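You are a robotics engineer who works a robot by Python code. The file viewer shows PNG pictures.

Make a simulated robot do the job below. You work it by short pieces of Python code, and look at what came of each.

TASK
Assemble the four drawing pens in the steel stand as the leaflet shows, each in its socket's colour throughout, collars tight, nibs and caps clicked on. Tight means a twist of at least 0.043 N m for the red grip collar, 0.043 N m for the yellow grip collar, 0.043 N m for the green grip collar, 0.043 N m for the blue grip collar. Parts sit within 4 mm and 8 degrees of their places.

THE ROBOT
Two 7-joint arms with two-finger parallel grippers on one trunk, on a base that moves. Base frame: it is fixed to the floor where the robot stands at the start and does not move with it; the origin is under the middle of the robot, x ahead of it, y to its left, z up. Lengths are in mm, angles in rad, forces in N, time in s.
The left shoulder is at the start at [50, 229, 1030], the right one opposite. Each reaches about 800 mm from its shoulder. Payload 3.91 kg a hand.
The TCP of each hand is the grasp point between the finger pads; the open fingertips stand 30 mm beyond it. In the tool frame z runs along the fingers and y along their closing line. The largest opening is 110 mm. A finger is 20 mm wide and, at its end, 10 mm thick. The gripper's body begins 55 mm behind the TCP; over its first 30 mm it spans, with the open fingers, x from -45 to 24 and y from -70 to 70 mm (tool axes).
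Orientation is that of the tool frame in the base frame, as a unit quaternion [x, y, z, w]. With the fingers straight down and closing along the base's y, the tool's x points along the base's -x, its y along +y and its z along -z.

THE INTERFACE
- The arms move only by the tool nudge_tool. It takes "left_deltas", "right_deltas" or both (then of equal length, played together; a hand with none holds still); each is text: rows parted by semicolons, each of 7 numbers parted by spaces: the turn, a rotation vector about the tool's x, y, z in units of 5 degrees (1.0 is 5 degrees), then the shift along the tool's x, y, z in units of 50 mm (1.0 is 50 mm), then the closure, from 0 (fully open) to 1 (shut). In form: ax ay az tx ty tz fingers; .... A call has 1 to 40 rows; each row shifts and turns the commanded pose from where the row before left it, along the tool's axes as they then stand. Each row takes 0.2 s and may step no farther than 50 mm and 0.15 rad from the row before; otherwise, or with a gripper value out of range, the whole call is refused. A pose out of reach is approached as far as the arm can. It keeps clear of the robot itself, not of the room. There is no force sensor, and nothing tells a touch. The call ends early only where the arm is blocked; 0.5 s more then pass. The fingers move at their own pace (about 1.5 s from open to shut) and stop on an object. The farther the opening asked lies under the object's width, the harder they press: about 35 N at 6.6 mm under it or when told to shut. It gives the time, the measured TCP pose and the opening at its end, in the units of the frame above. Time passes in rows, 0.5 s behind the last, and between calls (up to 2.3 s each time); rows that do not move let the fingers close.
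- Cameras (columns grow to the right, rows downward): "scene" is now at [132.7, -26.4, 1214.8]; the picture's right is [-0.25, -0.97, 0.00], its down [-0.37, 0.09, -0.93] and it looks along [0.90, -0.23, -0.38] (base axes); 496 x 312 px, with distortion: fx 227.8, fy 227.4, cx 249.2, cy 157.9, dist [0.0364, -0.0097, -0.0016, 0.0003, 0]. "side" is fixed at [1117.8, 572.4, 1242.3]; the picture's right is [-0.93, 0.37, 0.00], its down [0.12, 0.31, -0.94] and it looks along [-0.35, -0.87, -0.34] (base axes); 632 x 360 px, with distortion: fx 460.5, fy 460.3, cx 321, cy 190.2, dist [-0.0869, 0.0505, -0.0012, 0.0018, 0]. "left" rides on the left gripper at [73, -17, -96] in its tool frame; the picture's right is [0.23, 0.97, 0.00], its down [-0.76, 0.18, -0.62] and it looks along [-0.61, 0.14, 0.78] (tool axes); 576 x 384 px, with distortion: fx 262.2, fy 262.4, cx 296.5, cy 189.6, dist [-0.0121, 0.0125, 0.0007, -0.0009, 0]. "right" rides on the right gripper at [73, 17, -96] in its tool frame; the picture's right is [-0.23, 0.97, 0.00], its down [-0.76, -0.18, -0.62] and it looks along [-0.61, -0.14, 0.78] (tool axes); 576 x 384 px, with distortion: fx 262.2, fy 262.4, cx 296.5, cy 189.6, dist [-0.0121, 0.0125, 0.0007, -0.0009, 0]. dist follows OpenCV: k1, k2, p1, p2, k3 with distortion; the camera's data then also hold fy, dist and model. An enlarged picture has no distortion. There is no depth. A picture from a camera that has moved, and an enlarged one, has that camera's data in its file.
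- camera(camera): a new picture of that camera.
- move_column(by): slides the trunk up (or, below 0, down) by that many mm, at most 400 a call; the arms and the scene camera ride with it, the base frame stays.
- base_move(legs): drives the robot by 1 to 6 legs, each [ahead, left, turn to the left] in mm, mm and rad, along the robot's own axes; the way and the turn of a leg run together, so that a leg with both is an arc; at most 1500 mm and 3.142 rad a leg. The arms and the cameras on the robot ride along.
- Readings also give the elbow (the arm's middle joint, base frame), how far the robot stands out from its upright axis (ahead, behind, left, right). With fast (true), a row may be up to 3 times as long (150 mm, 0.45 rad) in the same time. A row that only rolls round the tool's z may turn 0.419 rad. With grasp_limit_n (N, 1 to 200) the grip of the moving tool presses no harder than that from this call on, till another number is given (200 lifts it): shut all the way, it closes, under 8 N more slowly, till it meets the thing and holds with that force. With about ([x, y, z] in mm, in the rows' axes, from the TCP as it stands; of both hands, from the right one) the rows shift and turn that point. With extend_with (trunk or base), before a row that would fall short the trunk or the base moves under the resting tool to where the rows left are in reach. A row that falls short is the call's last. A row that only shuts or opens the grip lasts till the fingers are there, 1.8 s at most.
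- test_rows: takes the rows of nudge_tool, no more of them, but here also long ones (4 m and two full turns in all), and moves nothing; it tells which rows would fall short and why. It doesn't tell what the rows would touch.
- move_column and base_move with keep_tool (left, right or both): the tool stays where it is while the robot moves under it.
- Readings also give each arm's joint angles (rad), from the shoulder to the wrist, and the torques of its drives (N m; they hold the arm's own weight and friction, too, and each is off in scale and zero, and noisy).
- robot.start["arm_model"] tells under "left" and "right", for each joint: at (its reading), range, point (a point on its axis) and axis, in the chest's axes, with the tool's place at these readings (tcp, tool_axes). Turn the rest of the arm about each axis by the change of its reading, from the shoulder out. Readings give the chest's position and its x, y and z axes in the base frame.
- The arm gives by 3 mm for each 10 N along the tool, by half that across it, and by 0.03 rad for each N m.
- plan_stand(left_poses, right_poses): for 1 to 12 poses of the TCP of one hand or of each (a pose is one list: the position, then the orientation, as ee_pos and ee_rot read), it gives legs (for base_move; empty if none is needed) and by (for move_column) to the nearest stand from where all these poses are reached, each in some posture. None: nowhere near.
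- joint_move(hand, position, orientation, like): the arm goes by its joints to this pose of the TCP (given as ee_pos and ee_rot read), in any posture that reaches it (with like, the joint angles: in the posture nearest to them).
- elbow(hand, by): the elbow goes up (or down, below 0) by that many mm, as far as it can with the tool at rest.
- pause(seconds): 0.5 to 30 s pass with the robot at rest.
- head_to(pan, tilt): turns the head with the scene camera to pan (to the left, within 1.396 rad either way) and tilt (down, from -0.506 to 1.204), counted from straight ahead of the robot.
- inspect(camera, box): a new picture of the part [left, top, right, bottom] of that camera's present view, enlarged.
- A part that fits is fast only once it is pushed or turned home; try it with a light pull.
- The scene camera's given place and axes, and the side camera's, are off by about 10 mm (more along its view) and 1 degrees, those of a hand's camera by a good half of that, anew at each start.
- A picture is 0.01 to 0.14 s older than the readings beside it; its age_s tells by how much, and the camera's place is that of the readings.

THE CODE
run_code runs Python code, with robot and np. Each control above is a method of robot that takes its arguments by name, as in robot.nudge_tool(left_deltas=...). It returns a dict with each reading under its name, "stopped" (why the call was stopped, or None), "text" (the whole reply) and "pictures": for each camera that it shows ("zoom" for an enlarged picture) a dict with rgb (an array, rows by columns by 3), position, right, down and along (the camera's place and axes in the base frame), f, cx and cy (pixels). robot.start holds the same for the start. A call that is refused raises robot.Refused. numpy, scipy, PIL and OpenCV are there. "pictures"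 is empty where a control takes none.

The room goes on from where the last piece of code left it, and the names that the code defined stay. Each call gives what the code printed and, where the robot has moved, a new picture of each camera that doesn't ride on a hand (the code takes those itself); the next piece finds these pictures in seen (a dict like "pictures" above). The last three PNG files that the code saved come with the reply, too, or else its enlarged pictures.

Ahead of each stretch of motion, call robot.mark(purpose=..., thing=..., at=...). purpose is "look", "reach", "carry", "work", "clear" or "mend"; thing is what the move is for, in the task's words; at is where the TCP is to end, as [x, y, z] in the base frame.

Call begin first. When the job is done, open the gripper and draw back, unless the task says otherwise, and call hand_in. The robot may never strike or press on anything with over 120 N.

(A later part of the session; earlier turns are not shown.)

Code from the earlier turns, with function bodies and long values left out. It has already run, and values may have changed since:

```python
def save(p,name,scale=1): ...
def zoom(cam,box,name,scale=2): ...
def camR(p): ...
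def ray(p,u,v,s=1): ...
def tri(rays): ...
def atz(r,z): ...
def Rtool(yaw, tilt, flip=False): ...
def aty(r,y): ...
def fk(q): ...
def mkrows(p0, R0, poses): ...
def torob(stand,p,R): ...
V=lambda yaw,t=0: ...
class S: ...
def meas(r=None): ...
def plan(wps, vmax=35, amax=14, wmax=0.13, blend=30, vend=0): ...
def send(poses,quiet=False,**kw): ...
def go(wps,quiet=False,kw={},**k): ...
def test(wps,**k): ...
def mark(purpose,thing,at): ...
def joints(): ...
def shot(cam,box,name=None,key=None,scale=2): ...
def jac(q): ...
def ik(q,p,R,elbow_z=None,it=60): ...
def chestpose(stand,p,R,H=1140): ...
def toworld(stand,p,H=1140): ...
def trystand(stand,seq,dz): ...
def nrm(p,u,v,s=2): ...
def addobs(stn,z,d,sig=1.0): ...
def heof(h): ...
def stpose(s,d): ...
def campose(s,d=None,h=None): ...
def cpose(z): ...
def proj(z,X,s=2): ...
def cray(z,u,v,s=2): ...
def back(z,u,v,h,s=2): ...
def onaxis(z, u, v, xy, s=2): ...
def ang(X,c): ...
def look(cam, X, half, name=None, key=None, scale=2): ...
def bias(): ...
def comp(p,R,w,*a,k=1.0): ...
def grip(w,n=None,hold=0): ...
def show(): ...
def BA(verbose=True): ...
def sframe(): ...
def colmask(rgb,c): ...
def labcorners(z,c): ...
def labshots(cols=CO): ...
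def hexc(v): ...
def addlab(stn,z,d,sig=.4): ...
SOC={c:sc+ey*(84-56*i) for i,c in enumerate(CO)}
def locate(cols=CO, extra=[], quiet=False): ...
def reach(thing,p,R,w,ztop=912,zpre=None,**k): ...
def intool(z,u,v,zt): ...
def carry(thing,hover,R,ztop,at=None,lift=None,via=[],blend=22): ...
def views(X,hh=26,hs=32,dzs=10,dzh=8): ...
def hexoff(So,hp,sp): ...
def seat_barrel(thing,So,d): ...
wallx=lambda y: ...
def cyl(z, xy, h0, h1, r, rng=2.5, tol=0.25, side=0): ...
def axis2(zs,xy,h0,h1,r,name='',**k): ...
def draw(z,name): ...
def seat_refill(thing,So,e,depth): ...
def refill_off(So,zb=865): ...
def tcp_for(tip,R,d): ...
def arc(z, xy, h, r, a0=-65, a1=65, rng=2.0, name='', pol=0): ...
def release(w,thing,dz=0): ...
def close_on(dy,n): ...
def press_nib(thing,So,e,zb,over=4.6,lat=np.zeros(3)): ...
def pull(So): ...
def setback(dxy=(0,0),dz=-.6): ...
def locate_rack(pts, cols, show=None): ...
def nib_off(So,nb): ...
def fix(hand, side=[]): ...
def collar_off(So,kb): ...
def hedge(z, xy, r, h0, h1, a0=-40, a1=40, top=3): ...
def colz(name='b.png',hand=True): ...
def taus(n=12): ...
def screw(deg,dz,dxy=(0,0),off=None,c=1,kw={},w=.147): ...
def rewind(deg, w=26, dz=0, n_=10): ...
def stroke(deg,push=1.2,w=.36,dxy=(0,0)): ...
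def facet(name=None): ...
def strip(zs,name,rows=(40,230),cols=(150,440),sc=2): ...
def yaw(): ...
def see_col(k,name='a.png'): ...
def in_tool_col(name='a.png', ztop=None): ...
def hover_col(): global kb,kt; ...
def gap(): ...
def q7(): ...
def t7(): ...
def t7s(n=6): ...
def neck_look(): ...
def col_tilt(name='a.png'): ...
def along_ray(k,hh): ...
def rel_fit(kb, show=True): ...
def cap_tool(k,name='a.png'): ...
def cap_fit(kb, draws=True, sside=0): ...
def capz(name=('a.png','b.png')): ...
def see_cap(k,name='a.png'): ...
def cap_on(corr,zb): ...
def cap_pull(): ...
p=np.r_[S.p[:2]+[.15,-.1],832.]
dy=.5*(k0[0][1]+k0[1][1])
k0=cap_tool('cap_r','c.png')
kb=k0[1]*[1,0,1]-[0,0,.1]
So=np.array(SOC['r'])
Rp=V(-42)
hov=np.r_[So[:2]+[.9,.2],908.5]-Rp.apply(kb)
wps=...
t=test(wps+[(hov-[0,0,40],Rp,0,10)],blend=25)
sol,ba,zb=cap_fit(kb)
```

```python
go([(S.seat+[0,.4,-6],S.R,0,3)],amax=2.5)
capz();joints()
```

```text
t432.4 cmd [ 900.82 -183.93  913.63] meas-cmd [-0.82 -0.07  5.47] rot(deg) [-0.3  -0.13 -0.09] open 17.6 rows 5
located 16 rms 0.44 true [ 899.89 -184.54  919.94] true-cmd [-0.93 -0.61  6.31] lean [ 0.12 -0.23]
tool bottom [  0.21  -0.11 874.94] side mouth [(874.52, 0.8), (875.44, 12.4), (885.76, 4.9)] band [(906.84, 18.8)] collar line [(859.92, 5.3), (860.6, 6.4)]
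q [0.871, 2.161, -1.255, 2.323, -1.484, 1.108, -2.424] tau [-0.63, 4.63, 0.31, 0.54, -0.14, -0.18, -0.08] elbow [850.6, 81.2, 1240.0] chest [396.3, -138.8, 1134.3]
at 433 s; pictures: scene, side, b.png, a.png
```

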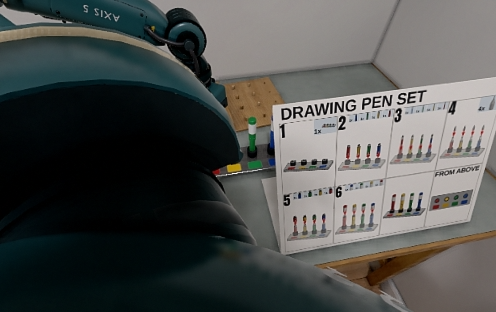

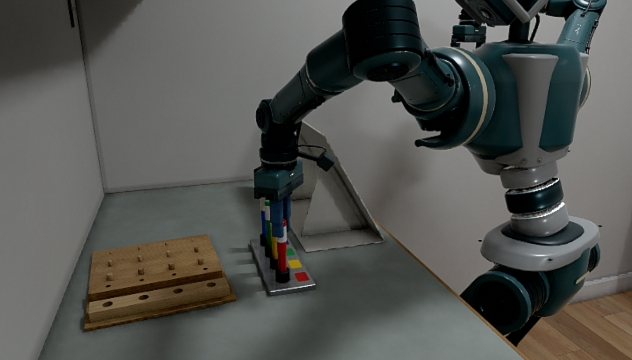

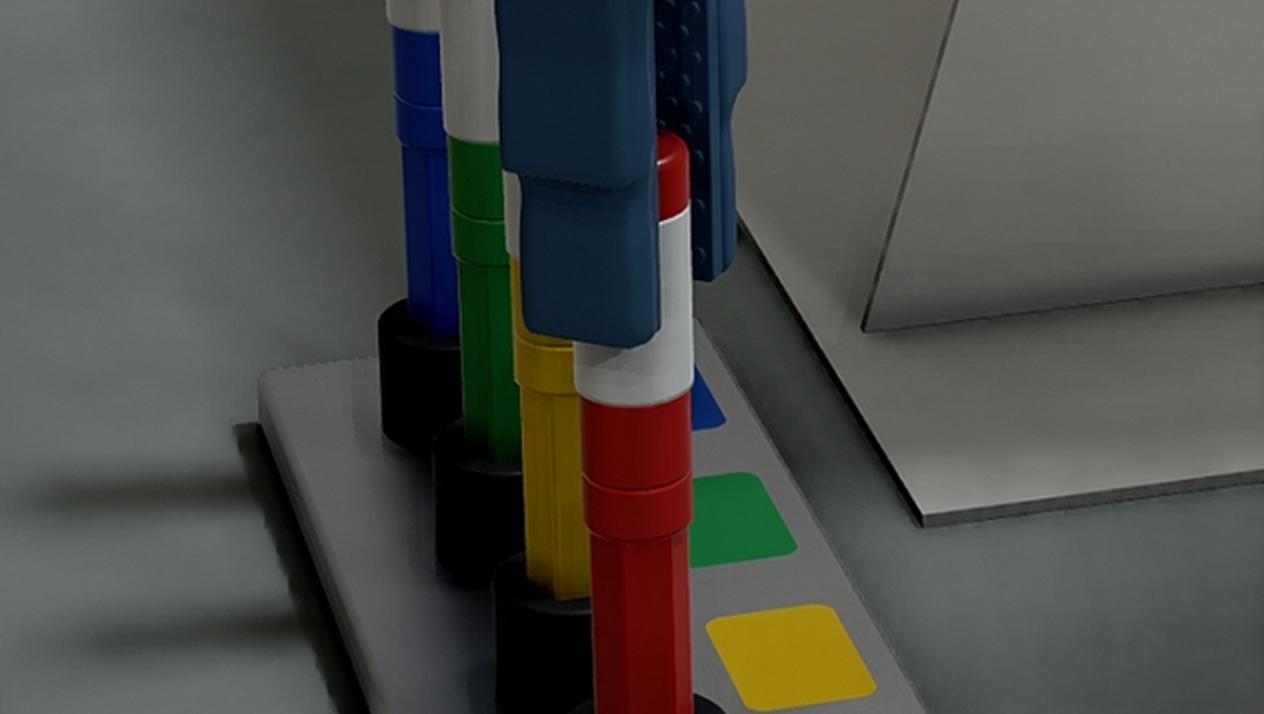

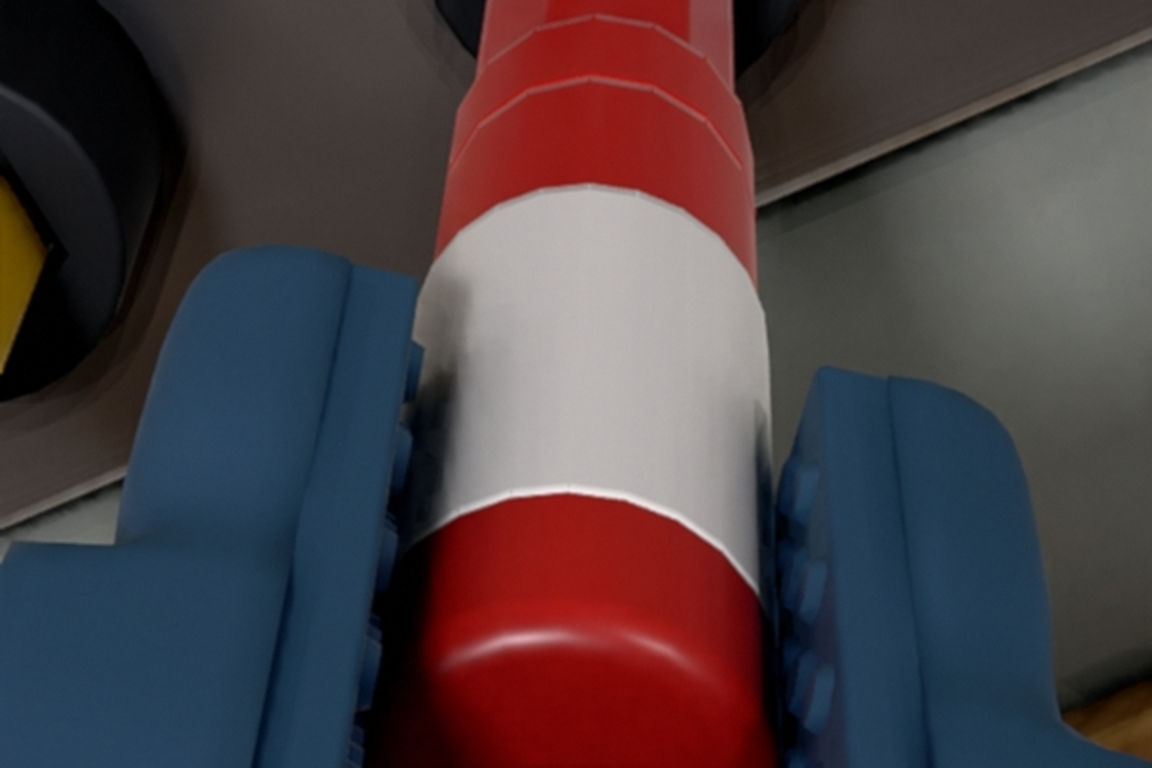

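```python
end=np.array([975.,-120,1030])
mark('clear','red cap',end)
pz=S.seat+[0,.4,-.3]
send([(.5*(S.p+pz),S.R,0),(pz,S.R,0),(pz,S.R,1-30/110)],quiet=True)
wps=[(np.r_[S.p[:2],975],S.R,30,20),(end,S.R,70,28)]
t=test(wps,blend=20);print(t);assert 'every row' in t
go(wps,blend=20,kw=dict(grasp_limit_n=200))
S.s=look('side',np.array([892,-255,850.]),85,'b.png')
for k in 'rygb':
    zs=look('side',np.r_[SOC[k][:2],875],12);a=(-60,-10) if k!='r' else (-40,40)
    print(k,'line',hedge(zs,SOC[k],8.9,856,868,a0=a[0],a1=a[1],top=2),'mouth',hedge(zs,SOC[k],9.5,872,884,a0=a[0],a1=a[1],top=1),'band',hedge(zs,SOC[k],9.5,903,912,a0=a[0],a1=a[1],top=1))
shot('left',None,'a.png');shot('scene',[200,80,496,266],'c.png');joints()
```

```text
every row is in reach
t437.2 cmd [ 975. -120. 1030.] meas-cmd [-0.6 -1.6 -0.1] rot(deg) [-0.25 -0.02 -0.31] open 69.7 rows 9
r line [(860.28, 5.3), (860.92, 8.2)] mouth [(875.8, 12.2)] band [(907.08, 22.1)]
y line [(860.44, 6.5), (861.08, 7.2)] mouth [(875.64, 7.7)] band [(907.16, 12.0)]
g line [(860.32, 4.4), (861.08, 5.8)] mouth [(875.88, 9.5)] band [(907.16, 17.8)]
b line [(860.44, 3.6), (861.12, 4.0)] mouth [(875.96, 9.4)] band [(907.24, 17.7)]
q [1.033, 2.344, -1.115, 2.039, -1.218, 1.45, -2.873] tau [-0.42, 5.98, 5.16, -0.81, -0.03, -0.24, -0.09] elbow [802.5, 124.1, 1248.4] chest [397.4, -138.1, 1137.4]
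at 437 s; pictures: scene, side, b.png, a.png, c.png
```

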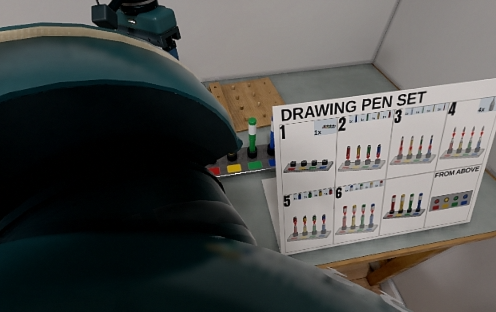

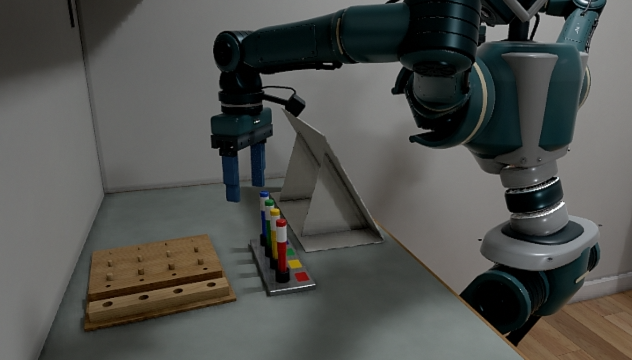

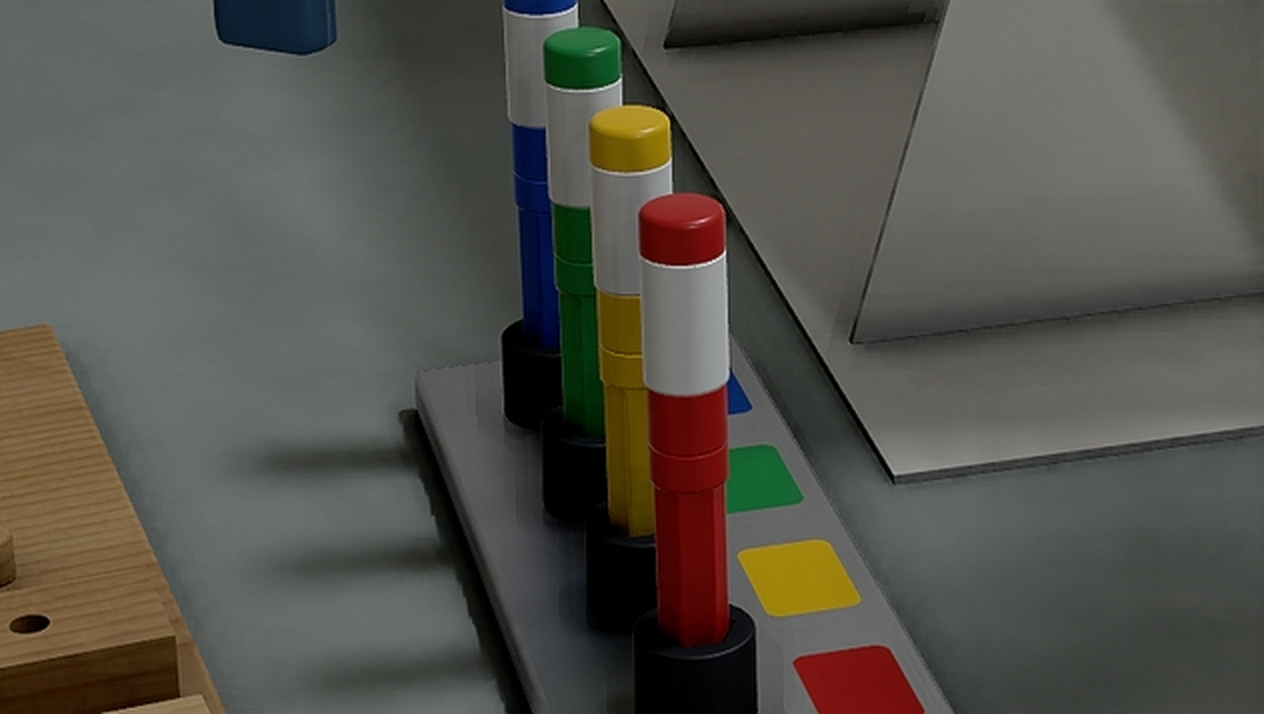

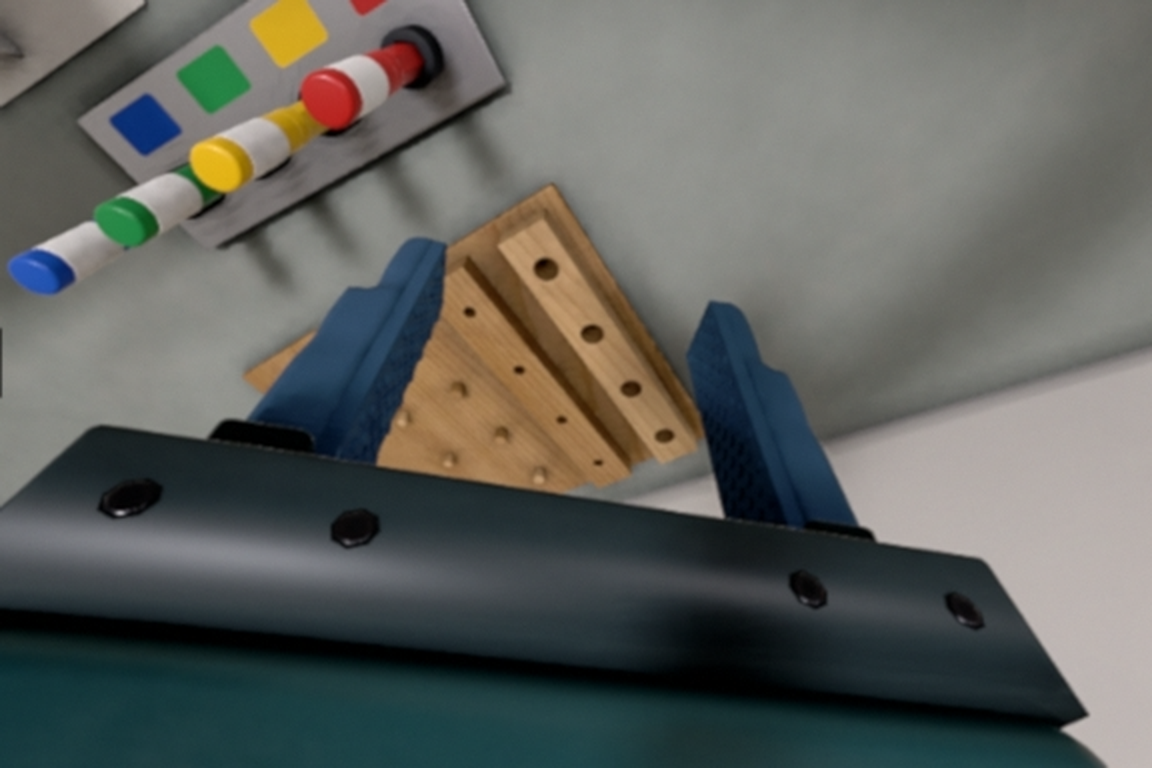

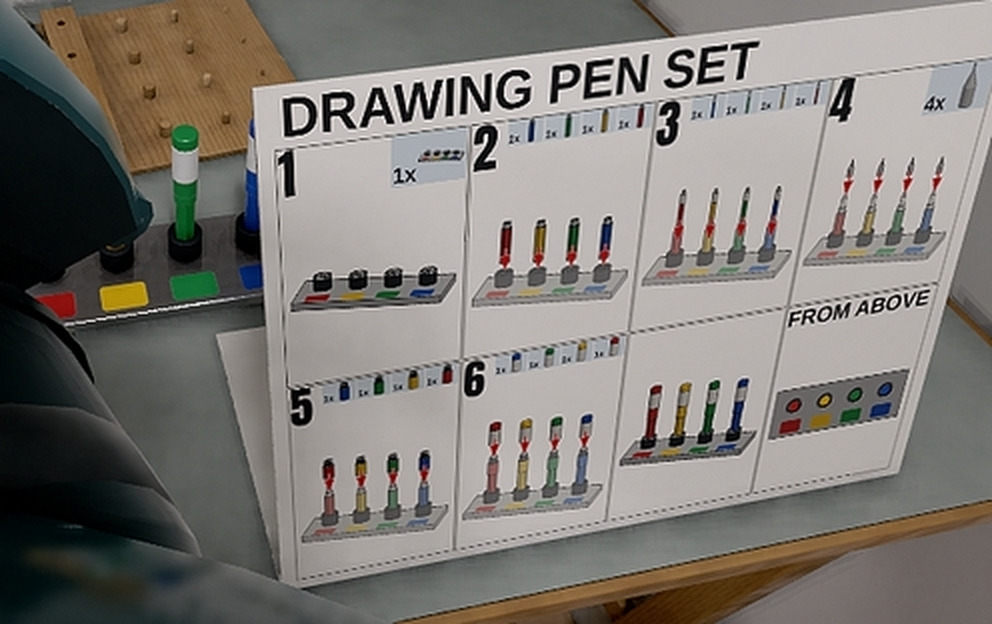

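Request:
hand_in()

```text
Handed in.
```

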